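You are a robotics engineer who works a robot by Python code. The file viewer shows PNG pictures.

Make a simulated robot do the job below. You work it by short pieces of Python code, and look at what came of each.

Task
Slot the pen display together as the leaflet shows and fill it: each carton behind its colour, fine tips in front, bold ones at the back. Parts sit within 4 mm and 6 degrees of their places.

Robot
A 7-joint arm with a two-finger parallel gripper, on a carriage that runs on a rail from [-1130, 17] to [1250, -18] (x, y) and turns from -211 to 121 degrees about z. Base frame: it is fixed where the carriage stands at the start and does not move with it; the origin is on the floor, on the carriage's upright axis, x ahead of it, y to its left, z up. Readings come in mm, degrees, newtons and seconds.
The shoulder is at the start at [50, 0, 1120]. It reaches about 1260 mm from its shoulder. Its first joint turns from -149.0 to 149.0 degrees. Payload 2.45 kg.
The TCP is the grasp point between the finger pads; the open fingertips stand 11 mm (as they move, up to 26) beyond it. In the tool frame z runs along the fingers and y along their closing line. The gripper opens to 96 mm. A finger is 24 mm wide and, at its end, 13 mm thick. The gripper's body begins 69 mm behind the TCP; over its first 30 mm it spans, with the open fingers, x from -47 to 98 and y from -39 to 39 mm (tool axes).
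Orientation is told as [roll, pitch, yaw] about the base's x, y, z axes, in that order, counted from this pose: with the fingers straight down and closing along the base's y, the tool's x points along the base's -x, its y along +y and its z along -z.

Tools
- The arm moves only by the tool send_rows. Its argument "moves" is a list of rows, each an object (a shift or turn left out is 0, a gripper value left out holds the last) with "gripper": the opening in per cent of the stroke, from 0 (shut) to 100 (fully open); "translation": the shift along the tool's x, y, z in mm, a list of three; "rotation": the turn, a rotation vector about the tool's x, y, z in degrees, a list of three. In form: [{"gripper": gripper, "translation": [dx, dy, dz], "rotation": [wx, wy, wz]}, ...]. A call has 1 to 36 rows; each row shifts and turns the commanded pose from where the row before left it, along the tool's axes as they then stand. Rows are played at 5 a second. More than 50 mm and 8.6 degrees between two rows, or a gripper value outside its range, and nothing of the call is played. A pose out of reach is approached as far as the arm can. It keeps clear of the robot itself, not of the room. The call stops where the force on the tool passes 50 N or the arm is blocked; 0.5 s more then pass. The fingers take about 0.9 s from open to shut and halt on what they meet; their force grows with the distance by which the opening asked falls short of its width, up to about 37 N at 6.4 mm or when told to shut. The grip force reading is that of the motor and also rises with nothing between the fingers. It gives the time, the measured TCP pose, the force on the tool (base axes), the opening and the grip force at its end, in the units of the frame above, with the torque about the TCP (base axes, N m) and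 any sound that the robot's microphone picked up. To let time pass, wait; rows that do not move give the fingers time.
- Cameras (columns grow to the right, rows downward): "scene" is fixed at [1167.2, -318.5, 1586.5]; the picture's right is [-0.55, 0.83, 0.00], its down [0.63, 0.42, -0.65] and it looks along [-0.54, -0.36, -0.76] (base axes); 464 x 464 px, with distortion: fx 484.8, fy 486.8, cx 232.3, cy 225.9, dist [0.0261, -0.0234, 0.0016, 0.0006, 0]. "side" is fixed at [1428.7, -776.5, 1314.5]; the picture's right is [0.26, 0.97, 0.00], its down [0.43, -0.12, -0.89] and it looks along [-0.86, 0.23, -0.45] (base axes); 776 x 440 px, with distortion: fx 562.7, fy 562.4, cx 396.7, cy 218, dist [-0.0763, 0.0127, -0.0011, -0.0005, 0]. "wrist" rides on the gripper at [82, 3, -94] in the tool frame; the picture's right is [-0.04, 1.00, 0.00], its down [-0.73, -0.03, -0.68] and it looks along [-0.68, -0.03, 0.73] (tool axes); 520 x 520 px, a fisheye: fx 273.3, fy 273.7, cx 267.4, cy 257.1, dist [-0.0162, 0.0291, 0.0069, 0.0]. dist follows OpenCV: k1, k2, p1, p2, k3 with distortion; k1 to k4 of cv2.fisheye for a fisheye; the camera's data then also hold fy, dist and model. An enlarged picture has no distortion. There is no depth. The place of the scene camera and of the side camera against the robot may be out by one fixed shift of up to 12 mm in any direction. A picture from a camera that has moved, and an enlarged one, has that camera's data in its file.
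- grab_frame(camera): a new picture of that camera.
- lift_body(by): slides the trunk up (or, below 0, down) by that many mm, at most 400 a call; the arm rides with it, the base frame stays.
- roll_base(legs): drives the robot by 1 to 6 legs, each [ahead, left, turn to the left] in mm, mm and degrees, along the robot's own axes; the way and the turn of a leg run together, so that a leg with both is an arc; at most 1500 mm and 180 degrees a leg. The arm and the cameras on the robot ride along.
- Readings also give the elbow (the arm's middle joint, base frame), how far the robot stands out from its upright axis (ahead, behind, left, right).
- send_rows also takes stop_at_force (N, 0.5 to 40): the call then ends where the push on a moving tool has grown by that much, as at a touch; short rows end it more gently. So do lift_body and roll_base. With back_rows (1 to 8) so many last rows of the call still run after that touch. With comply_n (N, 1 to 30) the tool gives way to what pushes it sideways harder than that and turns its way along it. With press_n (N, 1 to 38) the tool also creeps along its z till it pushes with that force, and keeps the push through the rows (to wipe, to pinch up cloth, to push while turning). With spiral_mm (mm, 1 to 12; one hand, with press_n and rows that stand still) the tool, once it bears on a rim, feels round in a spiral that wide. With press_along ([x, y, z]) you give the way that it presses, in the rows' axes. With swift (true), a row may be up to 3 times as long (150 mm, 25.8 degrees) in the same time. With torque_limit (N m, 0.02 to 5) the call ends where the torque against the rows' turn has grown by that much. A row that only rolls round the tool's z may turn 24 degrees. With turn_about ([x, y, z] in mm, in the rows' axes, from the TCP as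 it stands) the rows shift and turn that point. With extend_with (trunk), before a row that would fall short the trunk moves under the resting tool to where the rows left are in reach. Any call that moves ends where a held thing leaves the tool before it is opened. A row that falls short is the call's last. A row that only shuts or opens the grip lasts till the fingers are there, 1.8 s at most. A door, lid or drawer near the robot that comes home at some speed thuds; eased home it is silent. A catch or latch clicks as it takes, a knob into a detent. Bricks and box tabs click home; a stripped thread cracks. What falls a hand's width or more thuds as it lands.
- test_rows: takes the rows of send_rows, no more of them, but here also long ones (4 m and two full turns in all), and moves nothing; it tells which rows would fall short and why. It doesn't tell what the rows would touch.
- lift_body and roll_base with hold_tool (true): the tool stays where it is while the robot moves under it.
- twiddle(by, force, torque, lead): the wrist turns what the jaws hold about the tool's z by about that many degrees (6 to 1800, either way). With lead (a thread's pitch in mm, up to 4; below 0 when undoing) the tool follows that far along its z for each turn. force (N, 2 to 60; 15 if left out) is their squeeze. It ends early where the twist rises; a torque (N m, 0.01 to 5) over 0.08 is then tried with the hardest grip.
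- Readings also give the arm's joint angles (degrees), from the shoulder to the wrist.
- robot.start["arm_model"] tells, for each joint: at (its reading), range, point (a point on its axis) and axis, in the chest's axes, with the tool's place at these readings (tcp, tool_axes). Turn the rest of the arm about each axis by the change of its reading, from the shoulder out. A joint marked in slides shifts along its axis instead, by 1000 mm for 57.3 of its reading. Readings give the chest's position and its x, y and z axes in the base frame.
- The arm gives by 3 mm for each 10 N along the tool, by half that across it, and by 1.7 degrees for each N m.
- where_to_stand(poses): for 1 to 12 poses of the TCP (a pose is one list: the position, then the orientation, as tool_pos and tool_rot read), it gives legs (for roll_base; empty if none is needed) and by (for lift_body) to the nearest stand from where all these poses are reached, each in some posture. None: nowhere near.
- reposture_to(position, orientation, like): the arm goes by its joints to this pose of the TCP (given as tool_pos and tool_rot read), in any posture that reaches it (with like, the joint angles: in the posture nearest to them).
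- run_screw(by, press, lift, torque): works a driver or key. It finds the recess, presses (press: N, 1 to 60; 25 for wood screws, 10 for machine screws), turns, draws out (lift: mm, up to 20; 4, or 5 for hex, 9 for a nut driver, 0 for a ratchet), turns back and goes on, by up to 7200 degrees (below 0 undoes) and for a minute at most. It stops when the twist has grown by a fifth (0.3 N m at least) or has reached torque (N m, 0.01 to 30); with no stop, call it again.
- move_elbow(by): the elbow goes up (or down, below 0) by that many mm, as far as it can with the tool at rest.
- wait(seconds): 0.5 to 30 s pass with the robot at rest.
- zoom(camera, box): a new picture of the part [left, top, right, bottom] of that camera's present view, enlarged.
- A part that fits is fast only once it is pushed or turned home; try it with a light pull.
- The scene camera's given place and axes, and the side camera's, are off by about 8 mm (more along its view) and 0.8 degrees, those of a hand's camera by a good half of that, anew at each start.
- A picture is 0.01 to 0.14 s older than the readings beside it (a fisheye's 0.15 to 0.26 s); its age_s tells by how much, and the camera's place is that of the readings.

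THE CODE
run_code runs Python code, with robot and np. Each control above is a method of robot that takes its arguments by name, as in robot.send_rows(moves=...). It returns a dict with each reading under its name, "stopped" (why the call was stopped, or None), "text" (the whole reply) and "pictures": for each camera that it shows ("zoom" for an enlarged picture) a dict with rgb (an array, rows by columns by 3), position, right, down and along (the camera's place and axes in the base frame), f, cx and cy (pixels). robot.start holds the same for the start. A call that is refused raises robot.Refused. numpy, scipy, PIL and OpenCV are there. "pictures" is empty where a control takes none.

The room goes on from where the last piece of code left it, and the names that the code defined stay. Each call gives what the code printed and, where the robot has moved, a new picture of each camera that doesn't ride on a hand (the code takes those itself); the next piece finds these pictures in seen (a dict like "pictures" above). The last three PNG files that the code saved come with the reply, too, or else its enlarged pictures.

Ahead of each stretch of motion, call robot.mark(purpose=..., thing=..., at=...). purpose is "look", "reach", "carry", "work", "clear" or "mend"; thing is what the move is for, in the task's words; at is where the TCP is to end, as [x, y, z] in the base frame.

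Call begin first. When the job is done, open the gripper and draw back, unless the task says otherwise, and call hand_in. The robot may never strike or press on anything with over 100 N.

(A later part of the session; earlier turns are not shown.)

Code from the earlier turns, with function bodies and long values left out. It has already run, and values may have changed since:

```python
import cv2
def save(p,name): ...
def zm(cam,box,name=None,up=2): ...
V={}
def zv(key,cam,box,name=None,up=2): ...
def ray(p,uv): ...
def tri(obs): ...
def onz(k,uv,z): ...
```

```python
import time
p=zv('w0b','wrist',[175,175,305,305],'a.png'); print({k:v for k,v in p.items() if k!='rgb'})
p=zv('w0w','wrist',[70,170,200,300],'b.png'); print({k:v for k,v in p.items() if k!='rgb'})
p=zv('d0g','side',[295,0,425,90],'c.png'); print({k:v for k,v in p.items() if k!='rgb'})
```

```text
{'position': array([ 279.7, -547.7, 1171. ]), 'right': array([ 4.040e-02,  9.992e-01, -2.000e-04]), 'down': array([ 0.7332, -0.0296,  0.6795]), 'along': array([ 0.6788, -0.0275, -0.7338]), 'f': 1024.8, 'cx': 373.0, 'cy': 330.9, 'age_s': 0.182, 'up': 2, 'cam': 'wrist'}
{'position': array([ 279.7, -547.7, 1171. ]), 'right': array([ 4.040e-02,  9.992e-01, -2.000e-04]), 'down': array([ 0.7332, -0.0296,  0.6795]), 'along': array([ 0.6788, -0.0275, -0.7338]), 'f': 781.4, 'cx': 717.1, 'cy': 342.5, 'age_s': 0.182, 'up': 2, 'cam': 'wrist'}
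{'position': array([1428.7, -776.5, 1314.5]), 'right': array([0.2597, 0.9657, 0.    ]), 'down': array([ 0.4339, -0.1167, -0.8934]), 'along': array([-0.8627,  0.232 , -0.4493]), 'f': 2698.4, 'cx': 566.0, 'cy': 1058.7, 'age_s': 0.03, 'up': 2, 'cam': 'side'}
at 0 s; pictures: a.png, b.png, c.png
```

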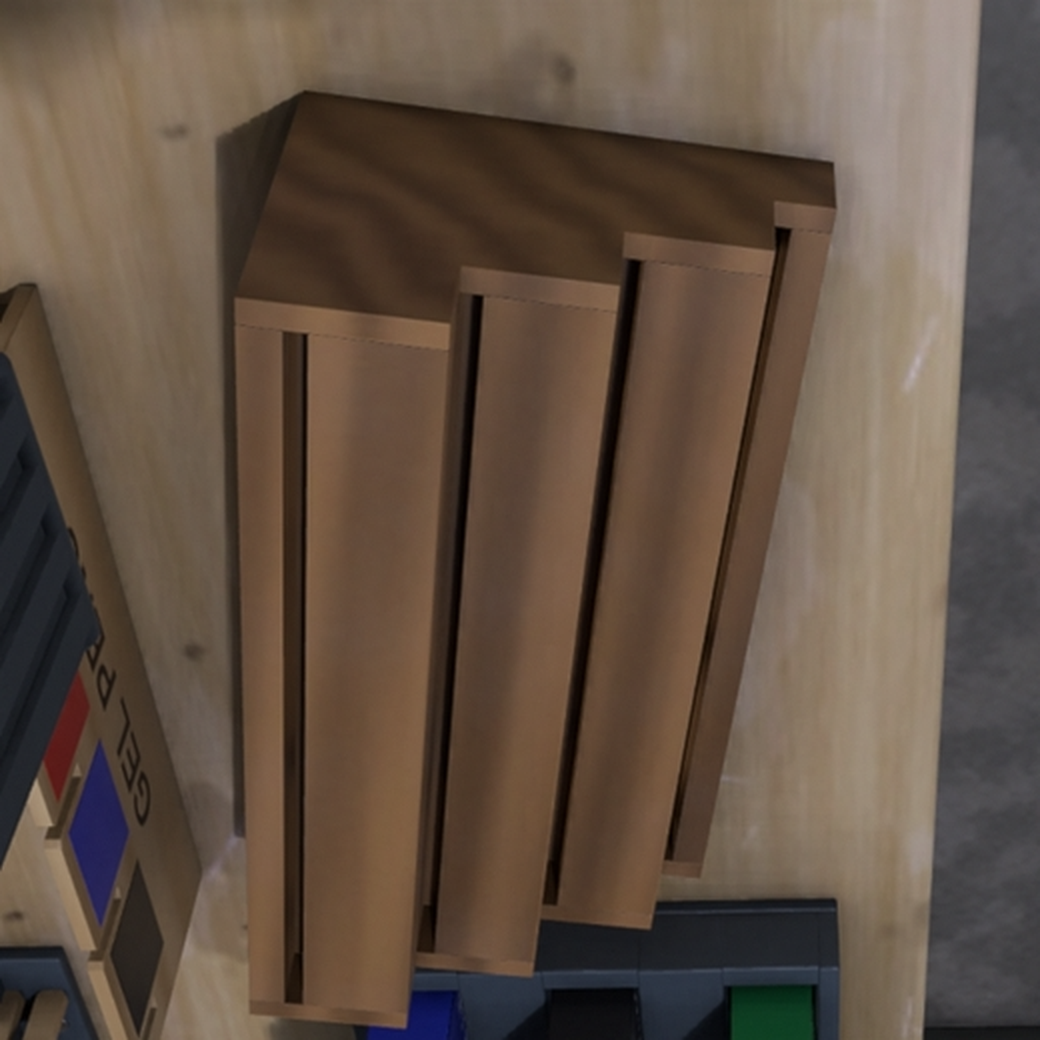

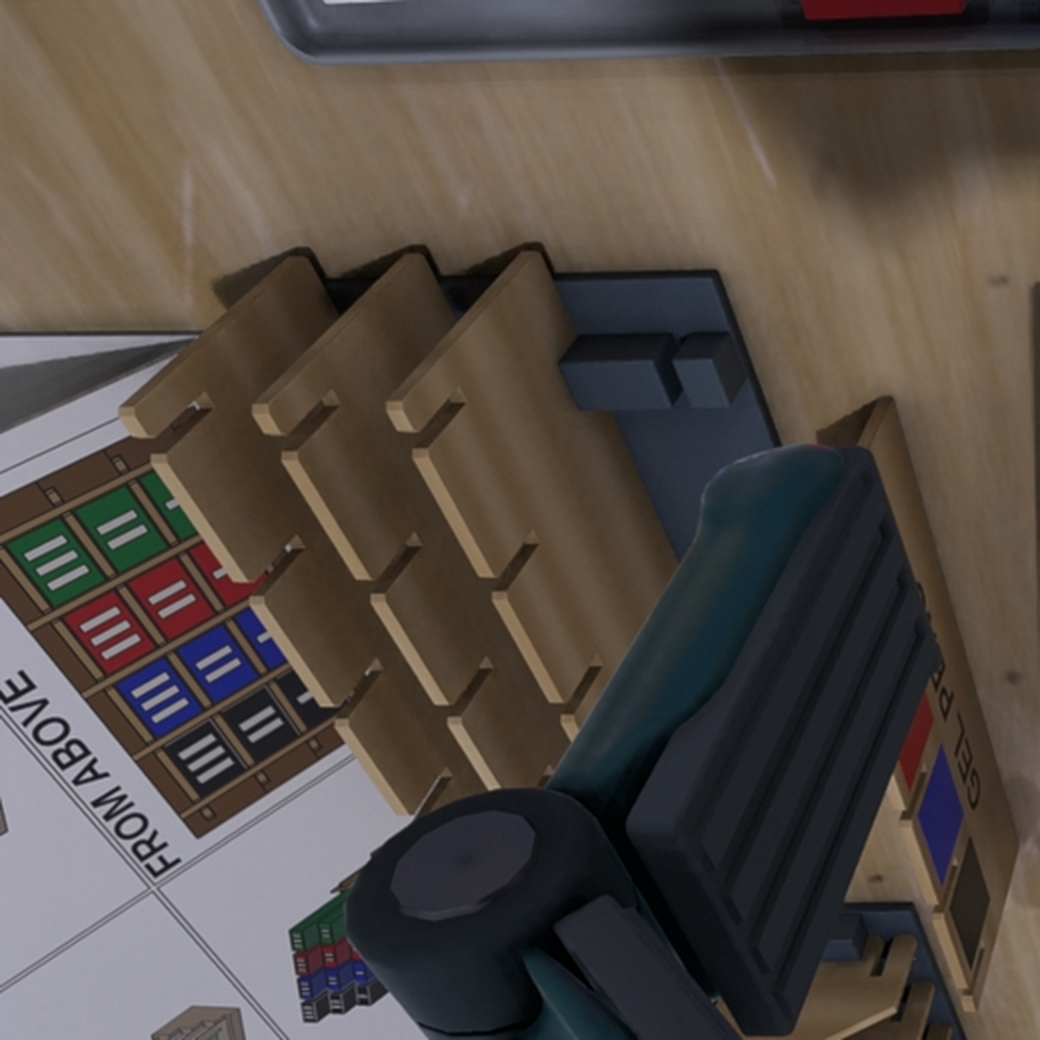

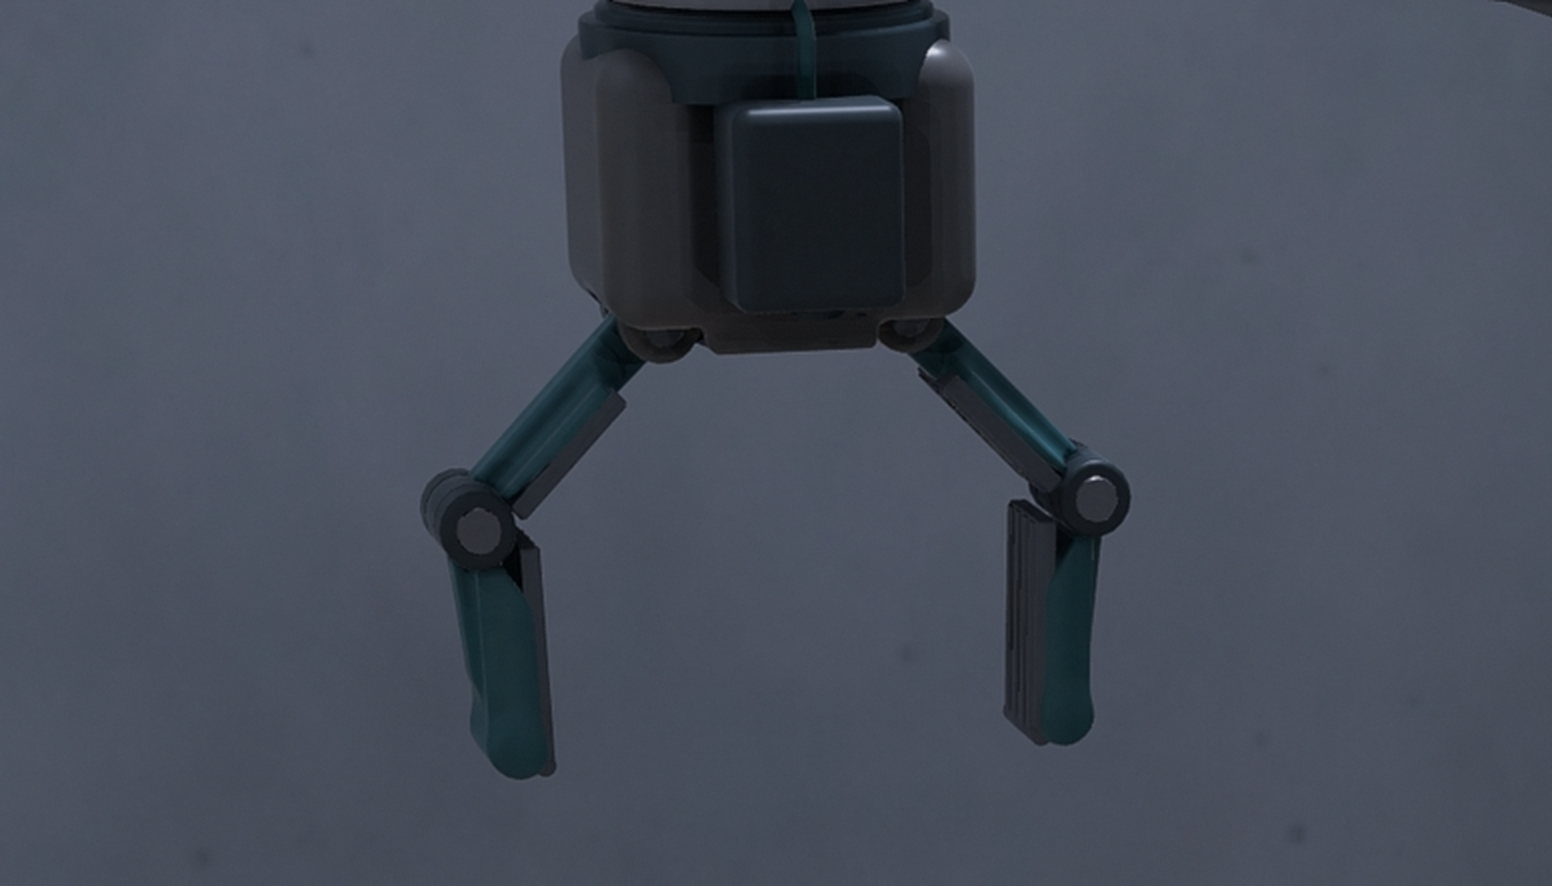

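```python
p=zv('s0g','scene',[335,15,435,115],'a.png')
p=zv('w0t','wrist',[60,20,300,180],'b.png')
p=zv('dc','side',[320,215,500,440],'c.png')
print(robot.start['text'])
print(robot.start['tool_pos'],robot.start['tool_rot'])
```

```text
clock: 0.0
tool_pos: [363.2, -551.7, 1077.3]
tool_rot: [0.1, 0.0, 0.0]
force: [0.2, -0.2, -0.2]
wrist_torque: [0.01, -0.01, 0.02]
finger_gap: 96.0
finger_force: 0.1
joint angles: [60.4, 105.4, 4.5, 6.8, 0.0, -105.4, -60.4]
elbow: [315.8, -465.7, 1271.4]
trunk travel left (down, up): [-625.0, 85.0]
robot x, y, heading: [-1.6, -2.0, -0.1]
stands out: [1462.0, 1342.0, 249.0, 620.0]
chest position: [0.1, 0.4, 1120.9]
chest axes: [[1.0, 0.0, 0.0], [0.0, 1.0, 0.0], [0.0, 0.0, 1.0]]
[363.2, -551.7, 1077.3] [0.1, 0.0, 0.0]
at 0 s; pictures: a.png, b.png, c.png
```

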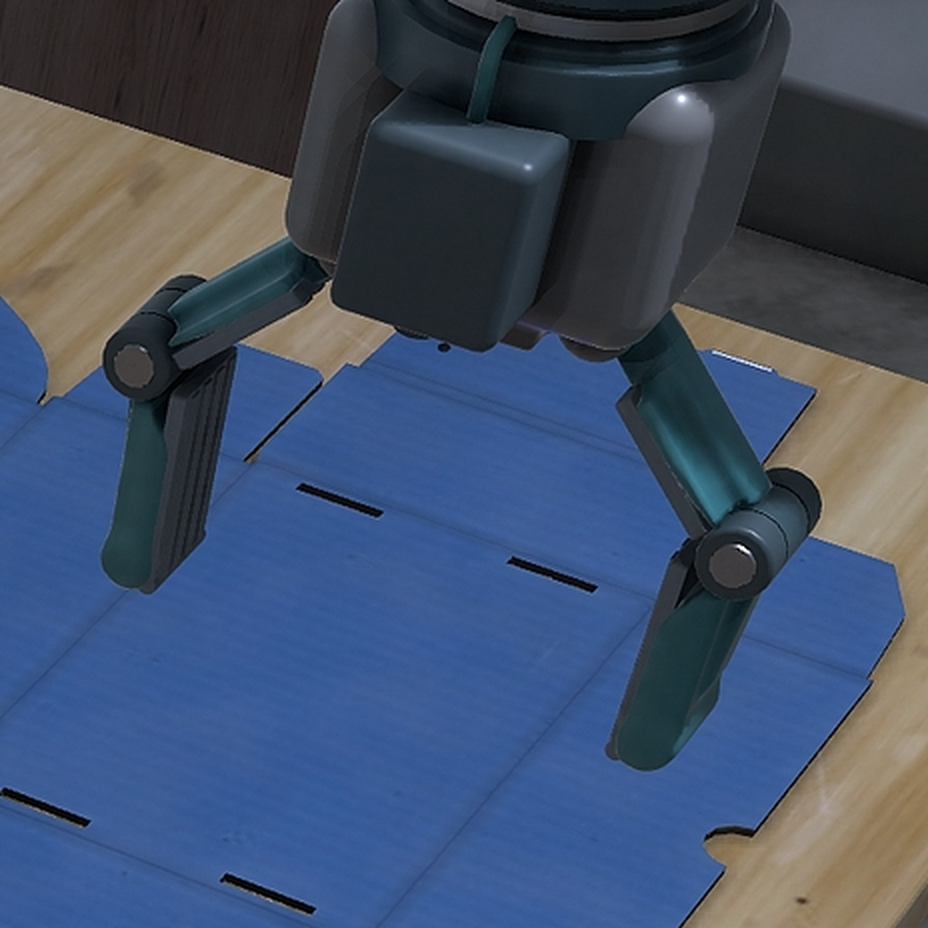

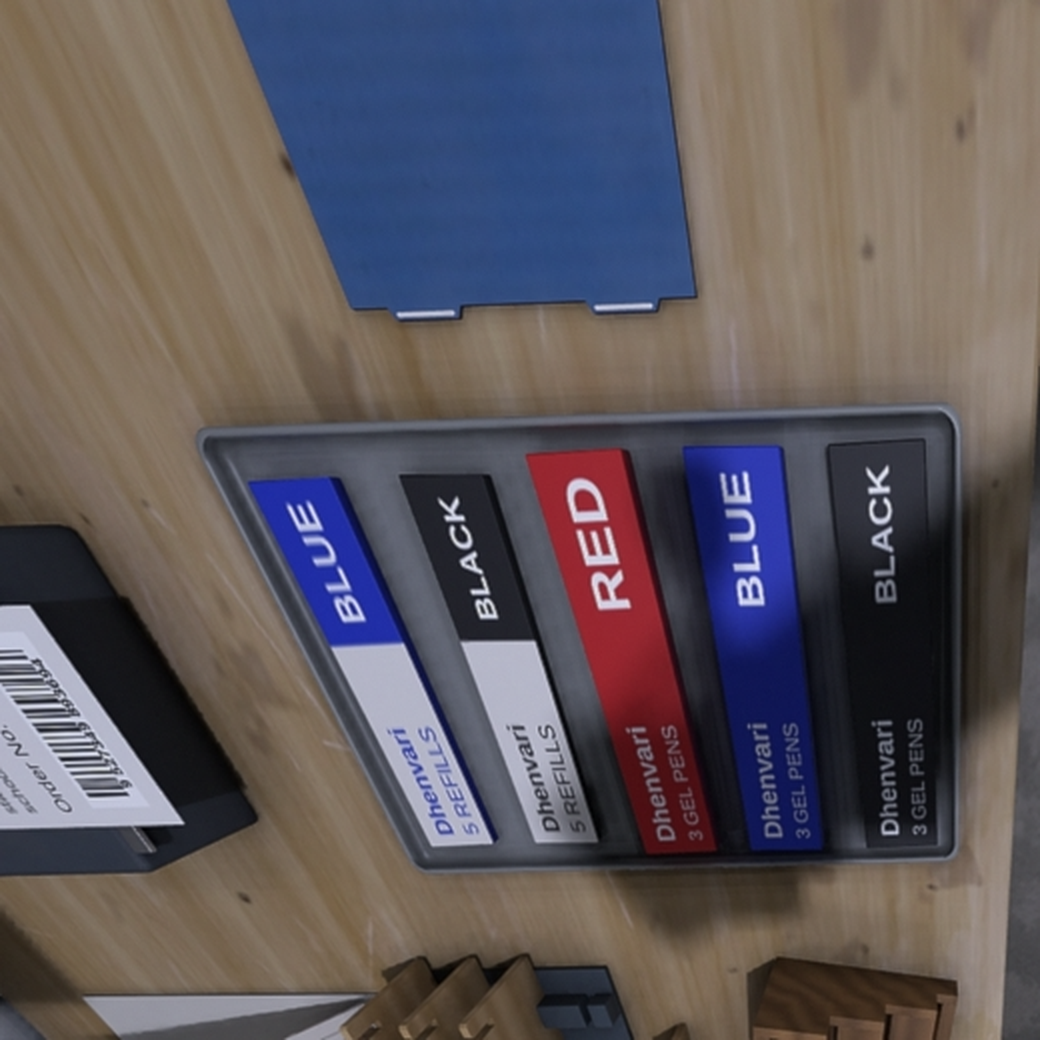

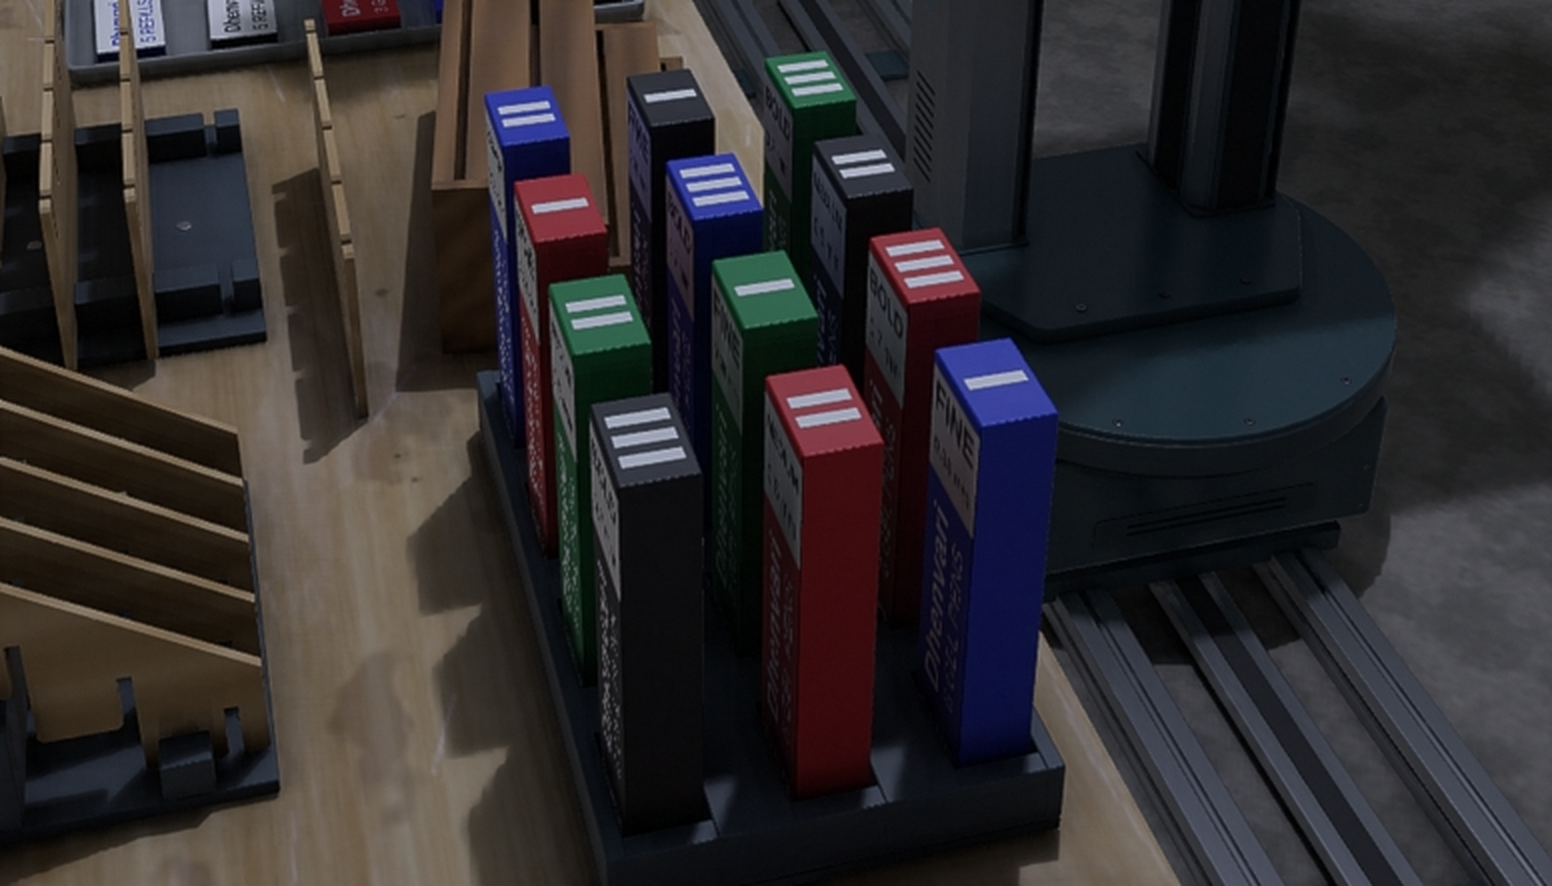

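```python
from scipy.spatial.transform import Rotation as Rot
from scipy.optimize import least_squares
from scipy import ndimage as ndi
R0=np.diag([-1.,1.,-1.])
def rpy2R(rpy): return Rot.from_euler('xyz',rpy,degrees=True).as_matrix()@R0
def R2rpy(R): return Rot.from_matrix(R@R0.T).as_euler('xyz',degrees=True)
def ex(v): return cv2.Rodrigues(np.radians(np.array(v,float)))[0]
def Rz(a):
    a=np.radians(a);c,s=np.cos(a),np.sin(a);return np.array([[c,-s,0],[s,c,0],[0,0,1.]])
P={};PR={}
def par(n,v,s=None):
    P[n]=np.array(v,float); PR[n]=(np.array(v,float),None if s is None else np.broadcast_to(np.array(s,float),np.shape(v)).copy())
par('scene',[0]*6,[10,10,10,.8,.8,.8]);par('side',[0]*6,[10,10,10,.8,.8,.8]);par('wrist',[0]*6,[3,3,3,.4,.4,.4])
SH={}
def shot(name,r):
    SH[name]=(np.array(r['tool_pos'],float),rpy2R(r['tool_rot']),r['finger_gap']); par('shot_'+name,[0]*6,[.5,.5,.5,.06,.06,.06])
    global CUR; CUR=name
shot('0',robot.start)
for k in V: V[k]['shot']='0'
def zv(key,cam,box,name=None,up=2):
    p=zm(cam,box,name,up); p=dict(p); p['up']=up; p['cam']=cam; p['shot']=CUR; V[key]=p; return p
def orth(M):
    u,s,vt=np.linalg.svd(M);return u@vt
def camof(k,P=P):
    p=V[k]
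    if 'R' not in p: p['R']=orth(np.array([p['right'],p['down'],p['along']]).T)
    c=P[p['cam']];R=p['R'];o=np.array(p['position'],float)
    if p['cam']=='wrist':
        t,Rt,_=SH[p['shot']]; s=P['shot_'+p['shot']]; E=ex(s[3:])
        o=o+Rt@c[:3]; R=R@ex(c[3:])
        return t+E@(o-t)+s[:3],E@R
    return o+c[:3],R@ex(c[3:])
def toolof(sh,P=P):
    t,Rt,_=SH[sh]; s=P['shot_'+sh]; return t+s[:3],ex(s[3:])@Rt
def proj(k,X,P=P,c=None):
    p=V[k];o,R=c or camof(k,P);Y=(np.asarray(X,float)-o)@R
    uv=Y[...,:2]/Y[...,2:3]*p['f']+[p['cx'],p['cy']]
    return (uv+.5)*p['up']-.5
def rayc(k,uv):
    p=V[k];o,R=camof(k);u=(np.array(uv,float)+.5)/p['up']-.5
    d=R@np.array([(u[0]-p['cx'])/p['f'],(u[1]-p['cy'])/p['f'],1]);return o,d/np.linalg.norm(d)
def tri(obs):
    A=np.zeros((3,3));b=np.zeros(3);R=[]
    for k,uv in obs:
        o,d=rayc(k,uv);M=np.eye(3)-np.outer(d,d);A+=M;b+=M@o;R.append((o,M))
    X=np.linalg.solve(A,b)
    return X.round(2),[round(float(np.linalg.norm(M@(X-o))),2) for o,M in R]
def onz(k,uv,z):
    o,d=rayc(k,uv); return (o+d*(z-o[2])/d[2]).round(2)
# groups: name -> function(P)-> residuals ; deps
G={}
def clicks(name,fn,obs,deps,sig=2.0):
    d=set(deps)
    for k,uv in obs:
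        d.add(V[k]['cam'])
        if V[k]['cam']=='wrist': d.add('shot_'+V[k]['shot'])
    def f(P):
        X=fn(P); return np.concatenate([(proj(k,X,P)-uv)/sig for k,uv in obs])
    G[name]=(f,d)
def fpt(name,obs,sig=2.0):
    par(name,tri(obs)[0]); clicks(name,lambda P:P[name],obs,[name],sig)
def solve(free=None,iters=8,verbose=True):
    names=[n for n in P if free is None or n in free]
    idx={};i=0
    for n in names: idx[n]=np.arange(i,i+P[n].size); i+=P[n].size
    N=i
    for it in range(iters):
        H=np.eye(N)*1e-7;g=np.zeros(N);cost=0
        for n in names:
            m,s=PR[n]
            if s is not None:
                H[idx[n],idx[n]]+=1/s.ravel()**2; g[idx[n]]+=((P[n]-m)/s**2).ravel()
        for gn,(f,deps) in G.items():
            ds=[n for n in deps if n in idx]
            if not ds: continue
            r=f(P);J=[];ii=[]
            for n in ds:
                a=P[n].reshape(-1)
                for j in range(a.size):
                    a[j]+=1e-3;J.append((f(P)-r)/1e-3);a[j]-=1e-3;ii.append(idx[n][j])
            J=np.array(J);w=1/(1+(r/2.5)**2) if it>1 or iters<4 else np.ones_like(r)
            H[np.ix_(ii,ii)]+=(J*w)@J.T;g[ii]+=(J*w)@r;cost+=(w*r*r).sum()
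        dx=-np.linalg.solve(H,g)
        for n in names: P[n]+=dx[idx[n]].reshape(P[n].shape)
        if np.abs(dx).max()<2e-3 and it>2: break
    C=np.sqrt(np.diag(np.linalg.inv(H)))
    global SD
    SD={n:C[idx[n]] for n in names}
    if verbose: print('cost',round(cost,1),'it',it)
def rep(*ns):
    for n in ns: print(n,np.round(P[n],2),'+-',np.round(SD.get(n,0),2))
def worst(n=8):
    L=sorted([(float(np.sqrt(np.mean(f(P)**2))),g) for g,(f,d) in G.items()],reverse=True)[:n]
    print([(round(a,2),g) for a,g in L])
np.set_printoptions(suppress=True,linewidth=160)
# base model
par('bpose',[558,-656,-11,844]) # x,y,yaw,ztop
par('bdim',[111,104,2.8,31.5,20,11,11]) # L, groove half len, groove half width, pitch, rise, back, front
def bw(P,u,v,dz):
    x,y,a,z=P['bpose']; return np.array([x,y,z])+Rz(a)@np.array([u,v,dz])
def bcorner(kind,k,s):
    def fn(P):
        L,gl,gw,pt,rs,vb,vf=P['bdim']
        if kind=='back': return bw(P,s*L,-vb if k==0 else k*pt-gw,-k*rs)
        if kind=='front': return bw(P,s*L,(k+1)*pt-gw if k<3 else 3*pt+vf,-k*rs)
        if kind=='gb': return bw(P,s*gl,k*pt-gw,-k*rs)
        if kind=='gf': return bw(P,s*gl,k*pt+gw,-k*rs)
    return fn
B={('back',0,-1):[('sb',(612,109)),('dw',(1015,57)),('w0b',(235,297))],
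('front',0,-1):[('sb',(711,176)),('dw',(1149,53)),('w0b',(449,322))],
('back',0,1):[('sb',(97,490)),('dw',(989,445)),('w0b',(250,1013))],
('front',0,1):[('sb',(197,574)),('w0b',(406,1028))],
('front',1,-1):[('sb',(782,277)),('dw',(1256,111)),('w0b',(618,285))],
('front',1,1):[('sb',(276,685)),('w0b',(532,976))],
('front',2,-1):[('sb',(853,378)),('dw',(1361,168)),('w0b',(773,251))],
('front',2,1):[('w0b',(651,928))],
('front',3,-1):[('sb',(880,443)),('dw',(1406,226)),('w0b',(835,208))],
('front',3,1):[('w0b',(699,877))],
('back',1,-1):[('w0b',(462,267))],('back',2,-1):[('w0b',(624,233))],('back',3,-1):[('w0b',(775,201))],
('gb',0,-1):[('sb',(618,132)),('w0b',(284,332)),('dw',(1044,65))],('gf',0,-1):[('sb',(631,140)),('w0b',(308,334)),('dw',(1059,65))],
('gb',0,1):[('sb',(133,496)),('w0b',(285,1002)),('dw',(1027,431))],('gf',0,1):[('sb',(145,505)),('w0b',(302,1003)),('dw',(1046,431))],
('gf',1,-1):[('sb',(704,240)),('w0b',(483,296))],('gf',2,-1):[('sb',(776,340)),('w0b',(641,262))],('gf',3,-1):[('sb',(846,438)),('w0b',(790,229))],
('gf',1,1):[('w0b',(434,952))],('gf',2,1):[('w0b',(558,905))]}
for key,obs in B.items(): clicks('B%s%d%d'%key,bcorner(*key),obs,['bpose','bdim'])
fpt('w1f',[('sw',(551,113)),('dw',(232,125)),('w0w',(134,420))],3)
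fpt('w2f',[('sw',(637,154)),('dw',(352,113)),('w0w',(266,417))],3)
fpt('w3f',[('sw',(724,197)),('dw',(470,101)),('w0w',(399,415))],3)
fpt('w1n',[('sw',(124,485)),('dw',(199,487))],3);fpt('w2n',[('sw',(213,534)),('dw',(342,468))],3);fpt('w3n',[('sw',(305,584)),('dw',(484,450))],3)
fpt('wff',[('sw',(855,427)),('dw',(785,168))],3);fpt('wfn',[('sw',(416,856)),('dw',(848,543))],3)
fpt('rivet',[('sw',(577,598)),('dw',(573,507))])
for i,(a,b) in enumerate([((437,67),(460,76)),((349,140),(448,147)),((260,213),(436,224)),((168,290),(424,305)),((72,371),(410,396))]): fpt('dt%d'%i,[('sd',a),('dd',b)],3)
CART={'blue2':((497,75),(526,114)),'red1':((387,192),(560,206)),'green2':((270,313),(599,311)),'black3':((145,439),(645,437)),
'black1':((610,147),(670,96)),'blue3':((504,259),(713,184)),'green1':((390,391),(764,288)),'red2':((260,530),(823,408)),
'green3':((730,210),(810,77)),'black2':((626,340),(862,164)),'red3':((514,473),(922,265)),'blue1':((390,621),(995,380))}
for n,(a,b) in CART.items(): fpt('c_'+n,[('sc',a),('dc',b)])
# gripper pins at the start
par('pin96',[-13,65,-38],[2,10,10])
def pin(sh,pn,s):
    def fn(P):
        t,R=toolof(sh,P); return t+R@(P[pn]*[1,s,1])
    return fn
clicks('pinL0',pin('0','pin96',-1),[('s0g',(134,366)),('d0g',(479,531))],['pin96','shot_0'])
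clicks('pinR0',pin('0','pin96',1),[('s0g',(733,565)),('d0g',(1096,499))],['pin96','shot_0'])
solve();worst();rep('scene','side','wrist','bpose','bdim','pin96','w1f','w1n','w2f','w2n','w3f','w3n','wff','wfn','dt0','dt4',*['c_'+n for n in CART])
```

```text
cost 30.5 it 5
[(0.92, 'c_black3'), (0.85, 'Bgf2-1'), (0.82, 'c_green3'), (0.72, 'c_blue2'), (0.64, 'Bfront2-1'), (0.63, 'Bback3-1'), (0.6, 'Bfront11'), (0.59, 'Bgb0-1')]
scene [ 0.27 -6.01 -4.35 -0.08 -0.77 -0.9 ] +- [6.15 4.61 4.84 0.22 0.29 0.18]
side [ 1.09 -3.74 -3.66 -0.56  0.71  0.07] +- [7.43 4.8  3.71 0.15 0.24 0.17]
wrist [ 1.05 -0.61 -1.47  0.24  0.07  0.04] +- [2.19 1.22 2.71 0.17 0.2  0.24]
bpose [ 586.06 -659.05  -10.85  850.87] +- [2.29 1.36 0.23 3.94]
bdim [106.71 100.64   2.29  30.62  20.14  10.86  10.81] +- [0.76 0.73 0.09 0.24 0.21 0.25 0.33]
pin96 [-13.41  61.37 -29.68] +- [1.71 0.48 3.12]
w1f [ 471.83 -866.64  854.24] +- [2.37 2.51 4.08]
w1n [ 664.48 -869.66  854.62] +- [3.25 2.73 4.09]
w2f [ 472.32 -834.71  854.1 ] +- [2.31 2.3  4.06]
w2n [ 665.06 -837.73  854.8 ] +- [3.18 2.54 4.08]
w3f [ 473.15 -802.79  853.98] +- [2.26 2.1  4.05]
w3n [ 665.49 -805.59  854.79] +- [3.12 2.36 4.08]
wff [ 527.1  -721.12  848.68] +- [2.73 1.71 4.18]
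wfn [ 719.16 -727.23  849.15] +- [3.2  2.05 4.09]
dt0 [ 768.35 -889.8   884.81] +- [3.65 3.04 3.93]
dt4 [ 888.84 -892.34  884.76] +- [4.26 3.3  3.89]
c_blue2 [ 767.9  -665.29  926.21] +- [3.36 1.9  3.76]
c_red1 [ 831.86 -665.96  926.47] +- [3.67 2.09 3.74]
c_green2 [ 893.92 -666.86  926.82] +- [4.   2.29 3.73]
c_black3 [ 954.49 -668.04  925.89] +- [4.36 2.5  3.74]
c_black1 [ 770.44 -612.7   926.41] +- [3.35 1.76 3.78]
c_blue3 [ 831.59 -614.18  926.72] +- [3.65 1.96 3.77]
c_green1 [ 894.09 -614.61  925.9 ] +- [3.98 2.17 3.77]
c_red2 [ 957.48 -616.12  927.11] +- [4.35 2.39 3.76]
c_green3 [ 770.43 -560.87  927.39] +- [3.35 1.7  3.81]
c_black2 [ 833.51 -561.58  926.61] +- [3.66 1.9  3.8 ]
c_red3 [ 894.84 -562.78  925.67] +- [3.98 2.12 3.8 ]
c_blue1 [ 957.62 -563.47  926.41] +- [4.34 2.35 3.81]
at 0 s; pictures: none, as the robot has not moved
```

```python
print(robot.where_to_stand(poses=[[889,-835,870,0,0,-90],[889,-835,1020,0,0,-90],[957,-668,1100,0,0,0],[569,-868,860,0,0,0],[600,-567,870,0,0,-11],[586,-659,1150,0,0,-11]])['text'])
robot.mark(purpose='reach',thing='cross wall',at=[569,-804,862])
r=robot.roll_base(legs=[[300,0,0]]); print(r['text'])
shot('1',r)
g=robot.grab_frame(camera='wrist'); save(g['pictures']['wrist'],'a.png'); print(g['pictures']['wrist']['position']-np.array(r['tool_pos']))
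```

```text
legs: [[614.1, -9.0, 0.0]]
by: 0.0
clock: 2.4
tool_pos: [652.7, -559.9, 1077.6]
tool_rot: [-0.1, 0.1, -0.6]
force: [-0.4, -0.4, -0.2]
wrist_torque: [0.0, -0.01, 0.01]
finger_gap: 96.0
finger_force: 0.0
joint angles: [60.4, 105.4, 4.5, 6.8, 0.0, -105.4, -60.4]
elbow: [608.6, -473.8, 1268.6]
trunk travel left (down, up): [-625.0, 85.0]
robot x, y, heading: [294.0, -2.7, -0.6]
stands out: [1165.0, 1636.0, 248.0, 621.0]
chest position: [295.5, -5.3, 1120.7]
chest axes: [[1.0, -0.0087, 0.0001], [0.0087, 1.0, 0.0002], [-0.0001, -0.0002, 1.0]]
[-81.5   3.9  92.9]
at 2 s; pictures: scene, side, a.png
```

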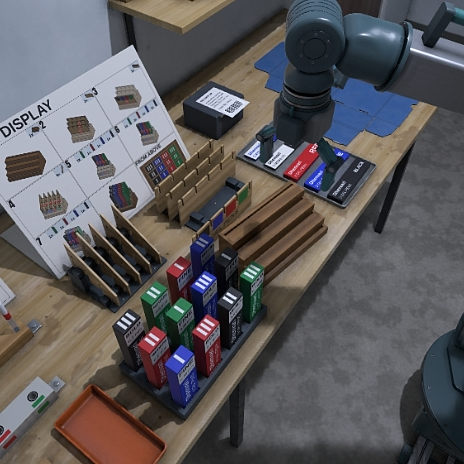

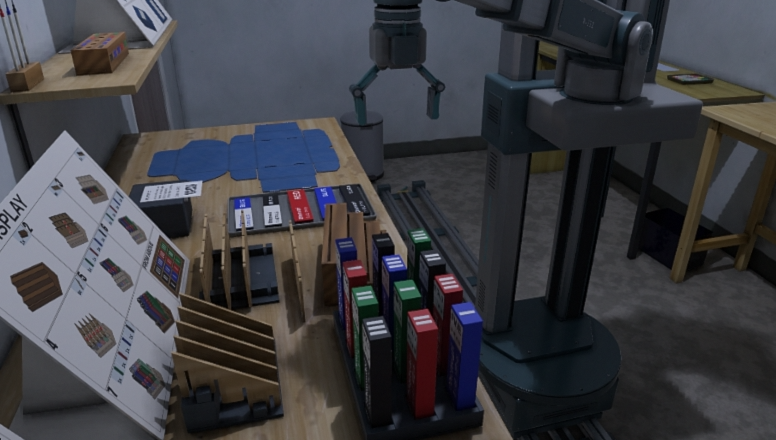

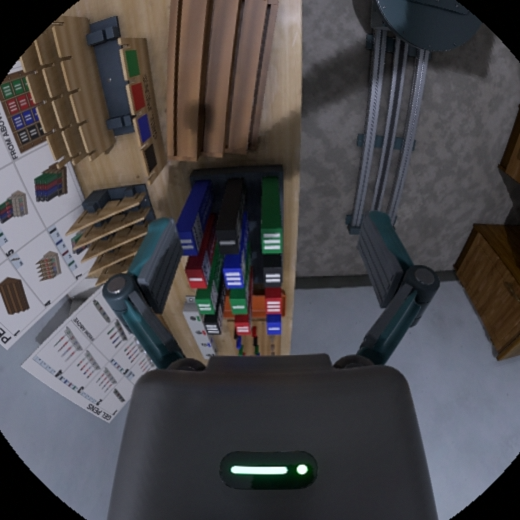

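```python
p=zv('w1b','wrist',[150,0,310,170],'a.png')
p=zv('w1c','wrist',[160,160,320,345],'b.png')
p=zv('w1w','wrist',[10,10,190,190],'c.png')
print(V['w1b']['position'],V['w1b']['right'],V['w1b']['down'],V['w1b']['along'])
```

```text
[ 571.2 -556.  1170.5] [ 0.049   0.9988 -0.0004] [ 0.7338 -0.0357  0.6785] [ 0.6777 -0.0335 -0.7346]
at 2 s; pictures: a.png, b.png, c.png
```

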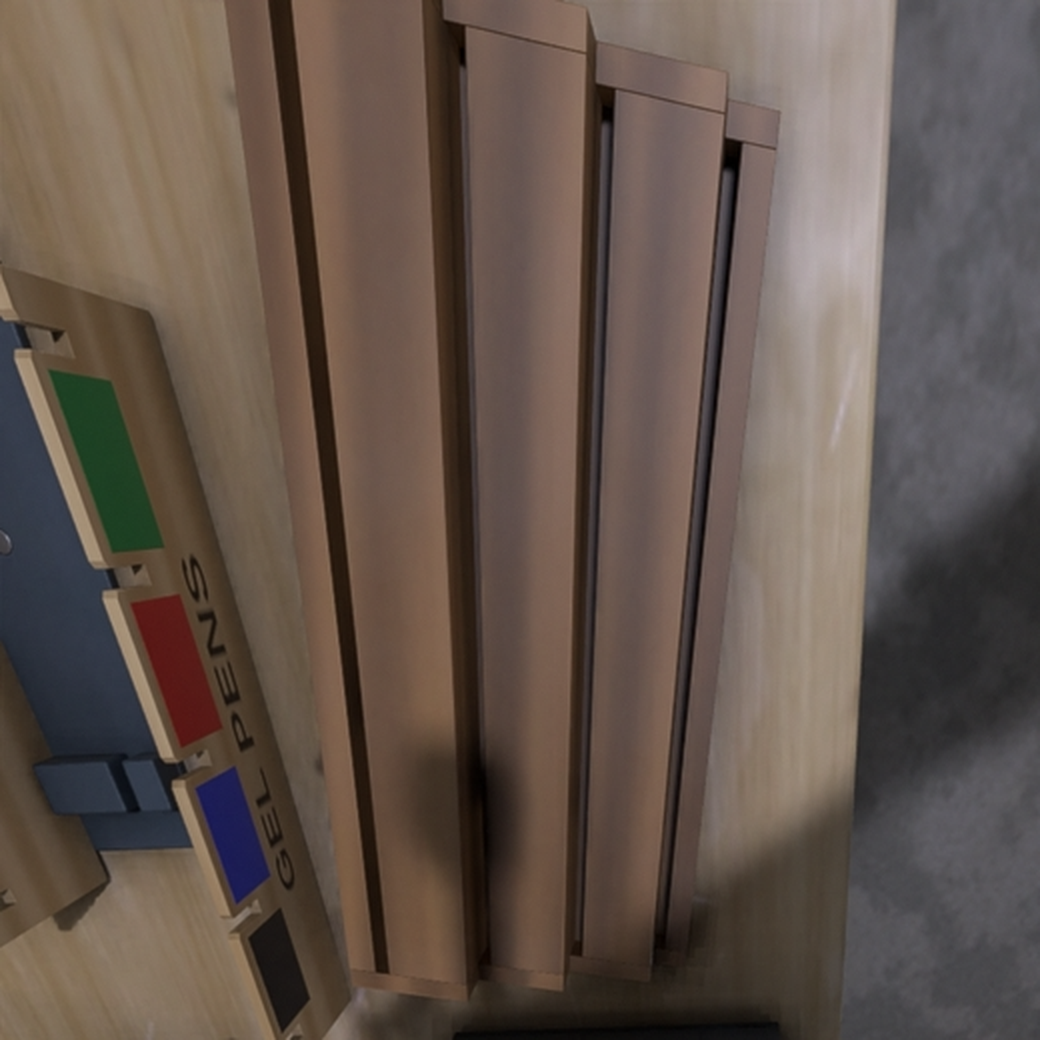

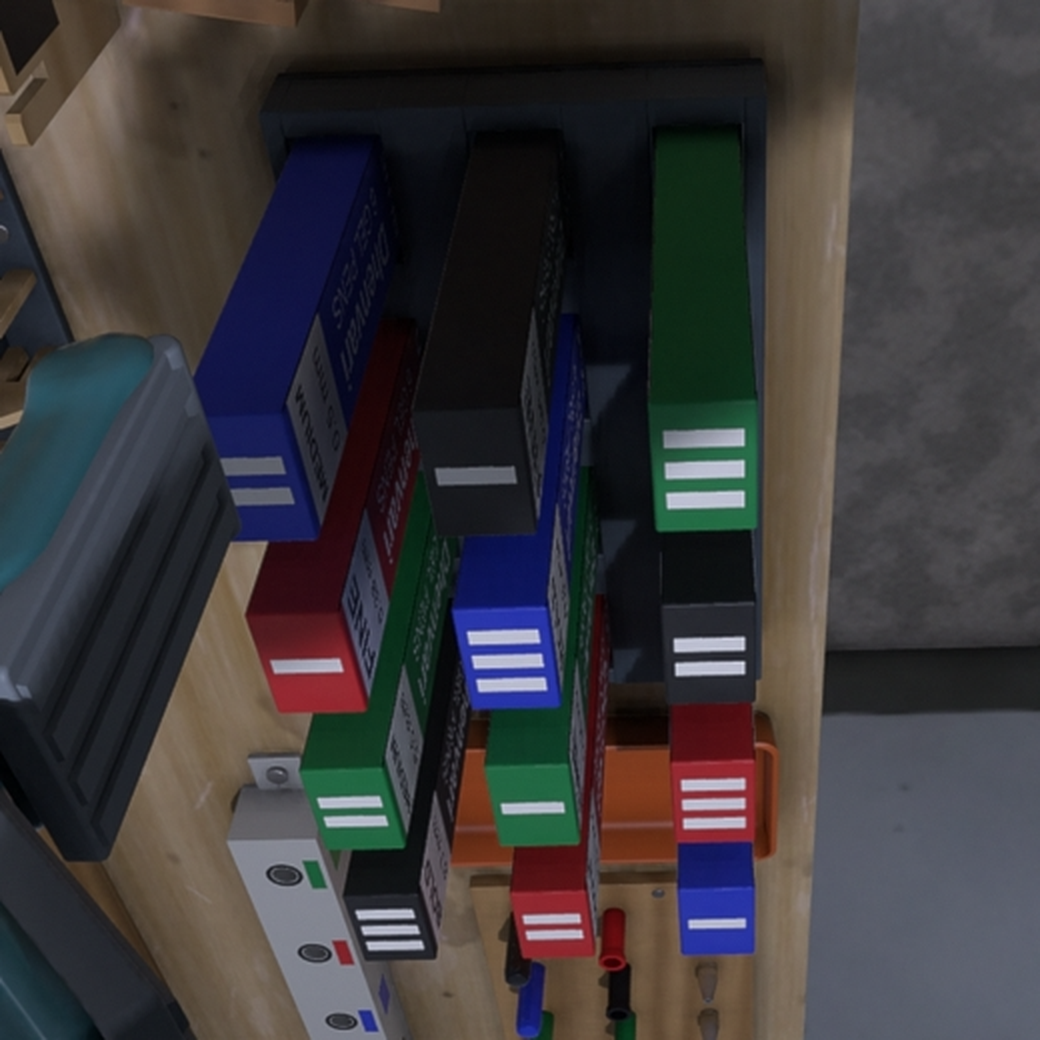

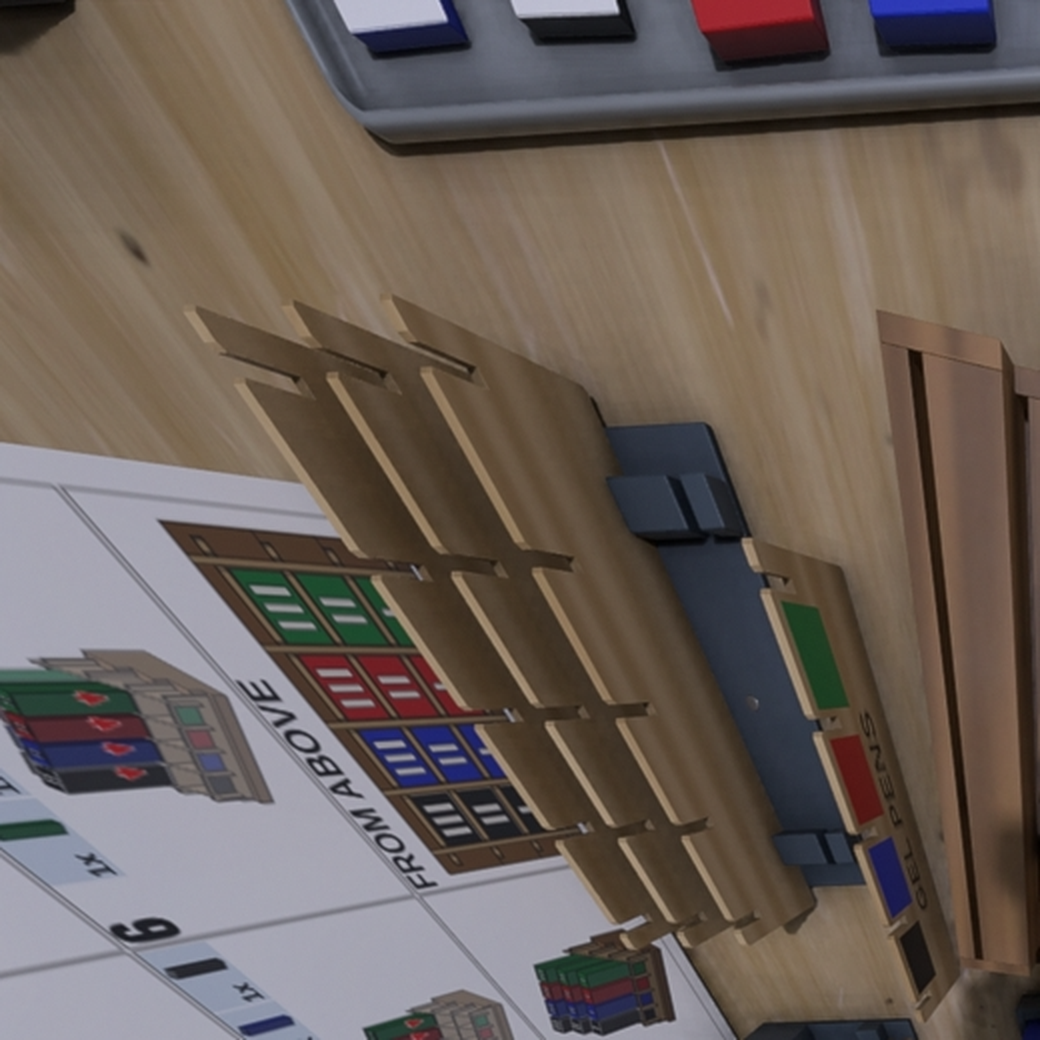

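```python
p=zv('s1g','scene',[250,110,345,205],'a.png')
p=zv('d1g','side',[335,52,465,126],'b.png')
p=zv('w1d','wrist',[60,175,170,285],'c.png')
```

```text
at 2 s; pictures: a.png, b.png, c.png
```

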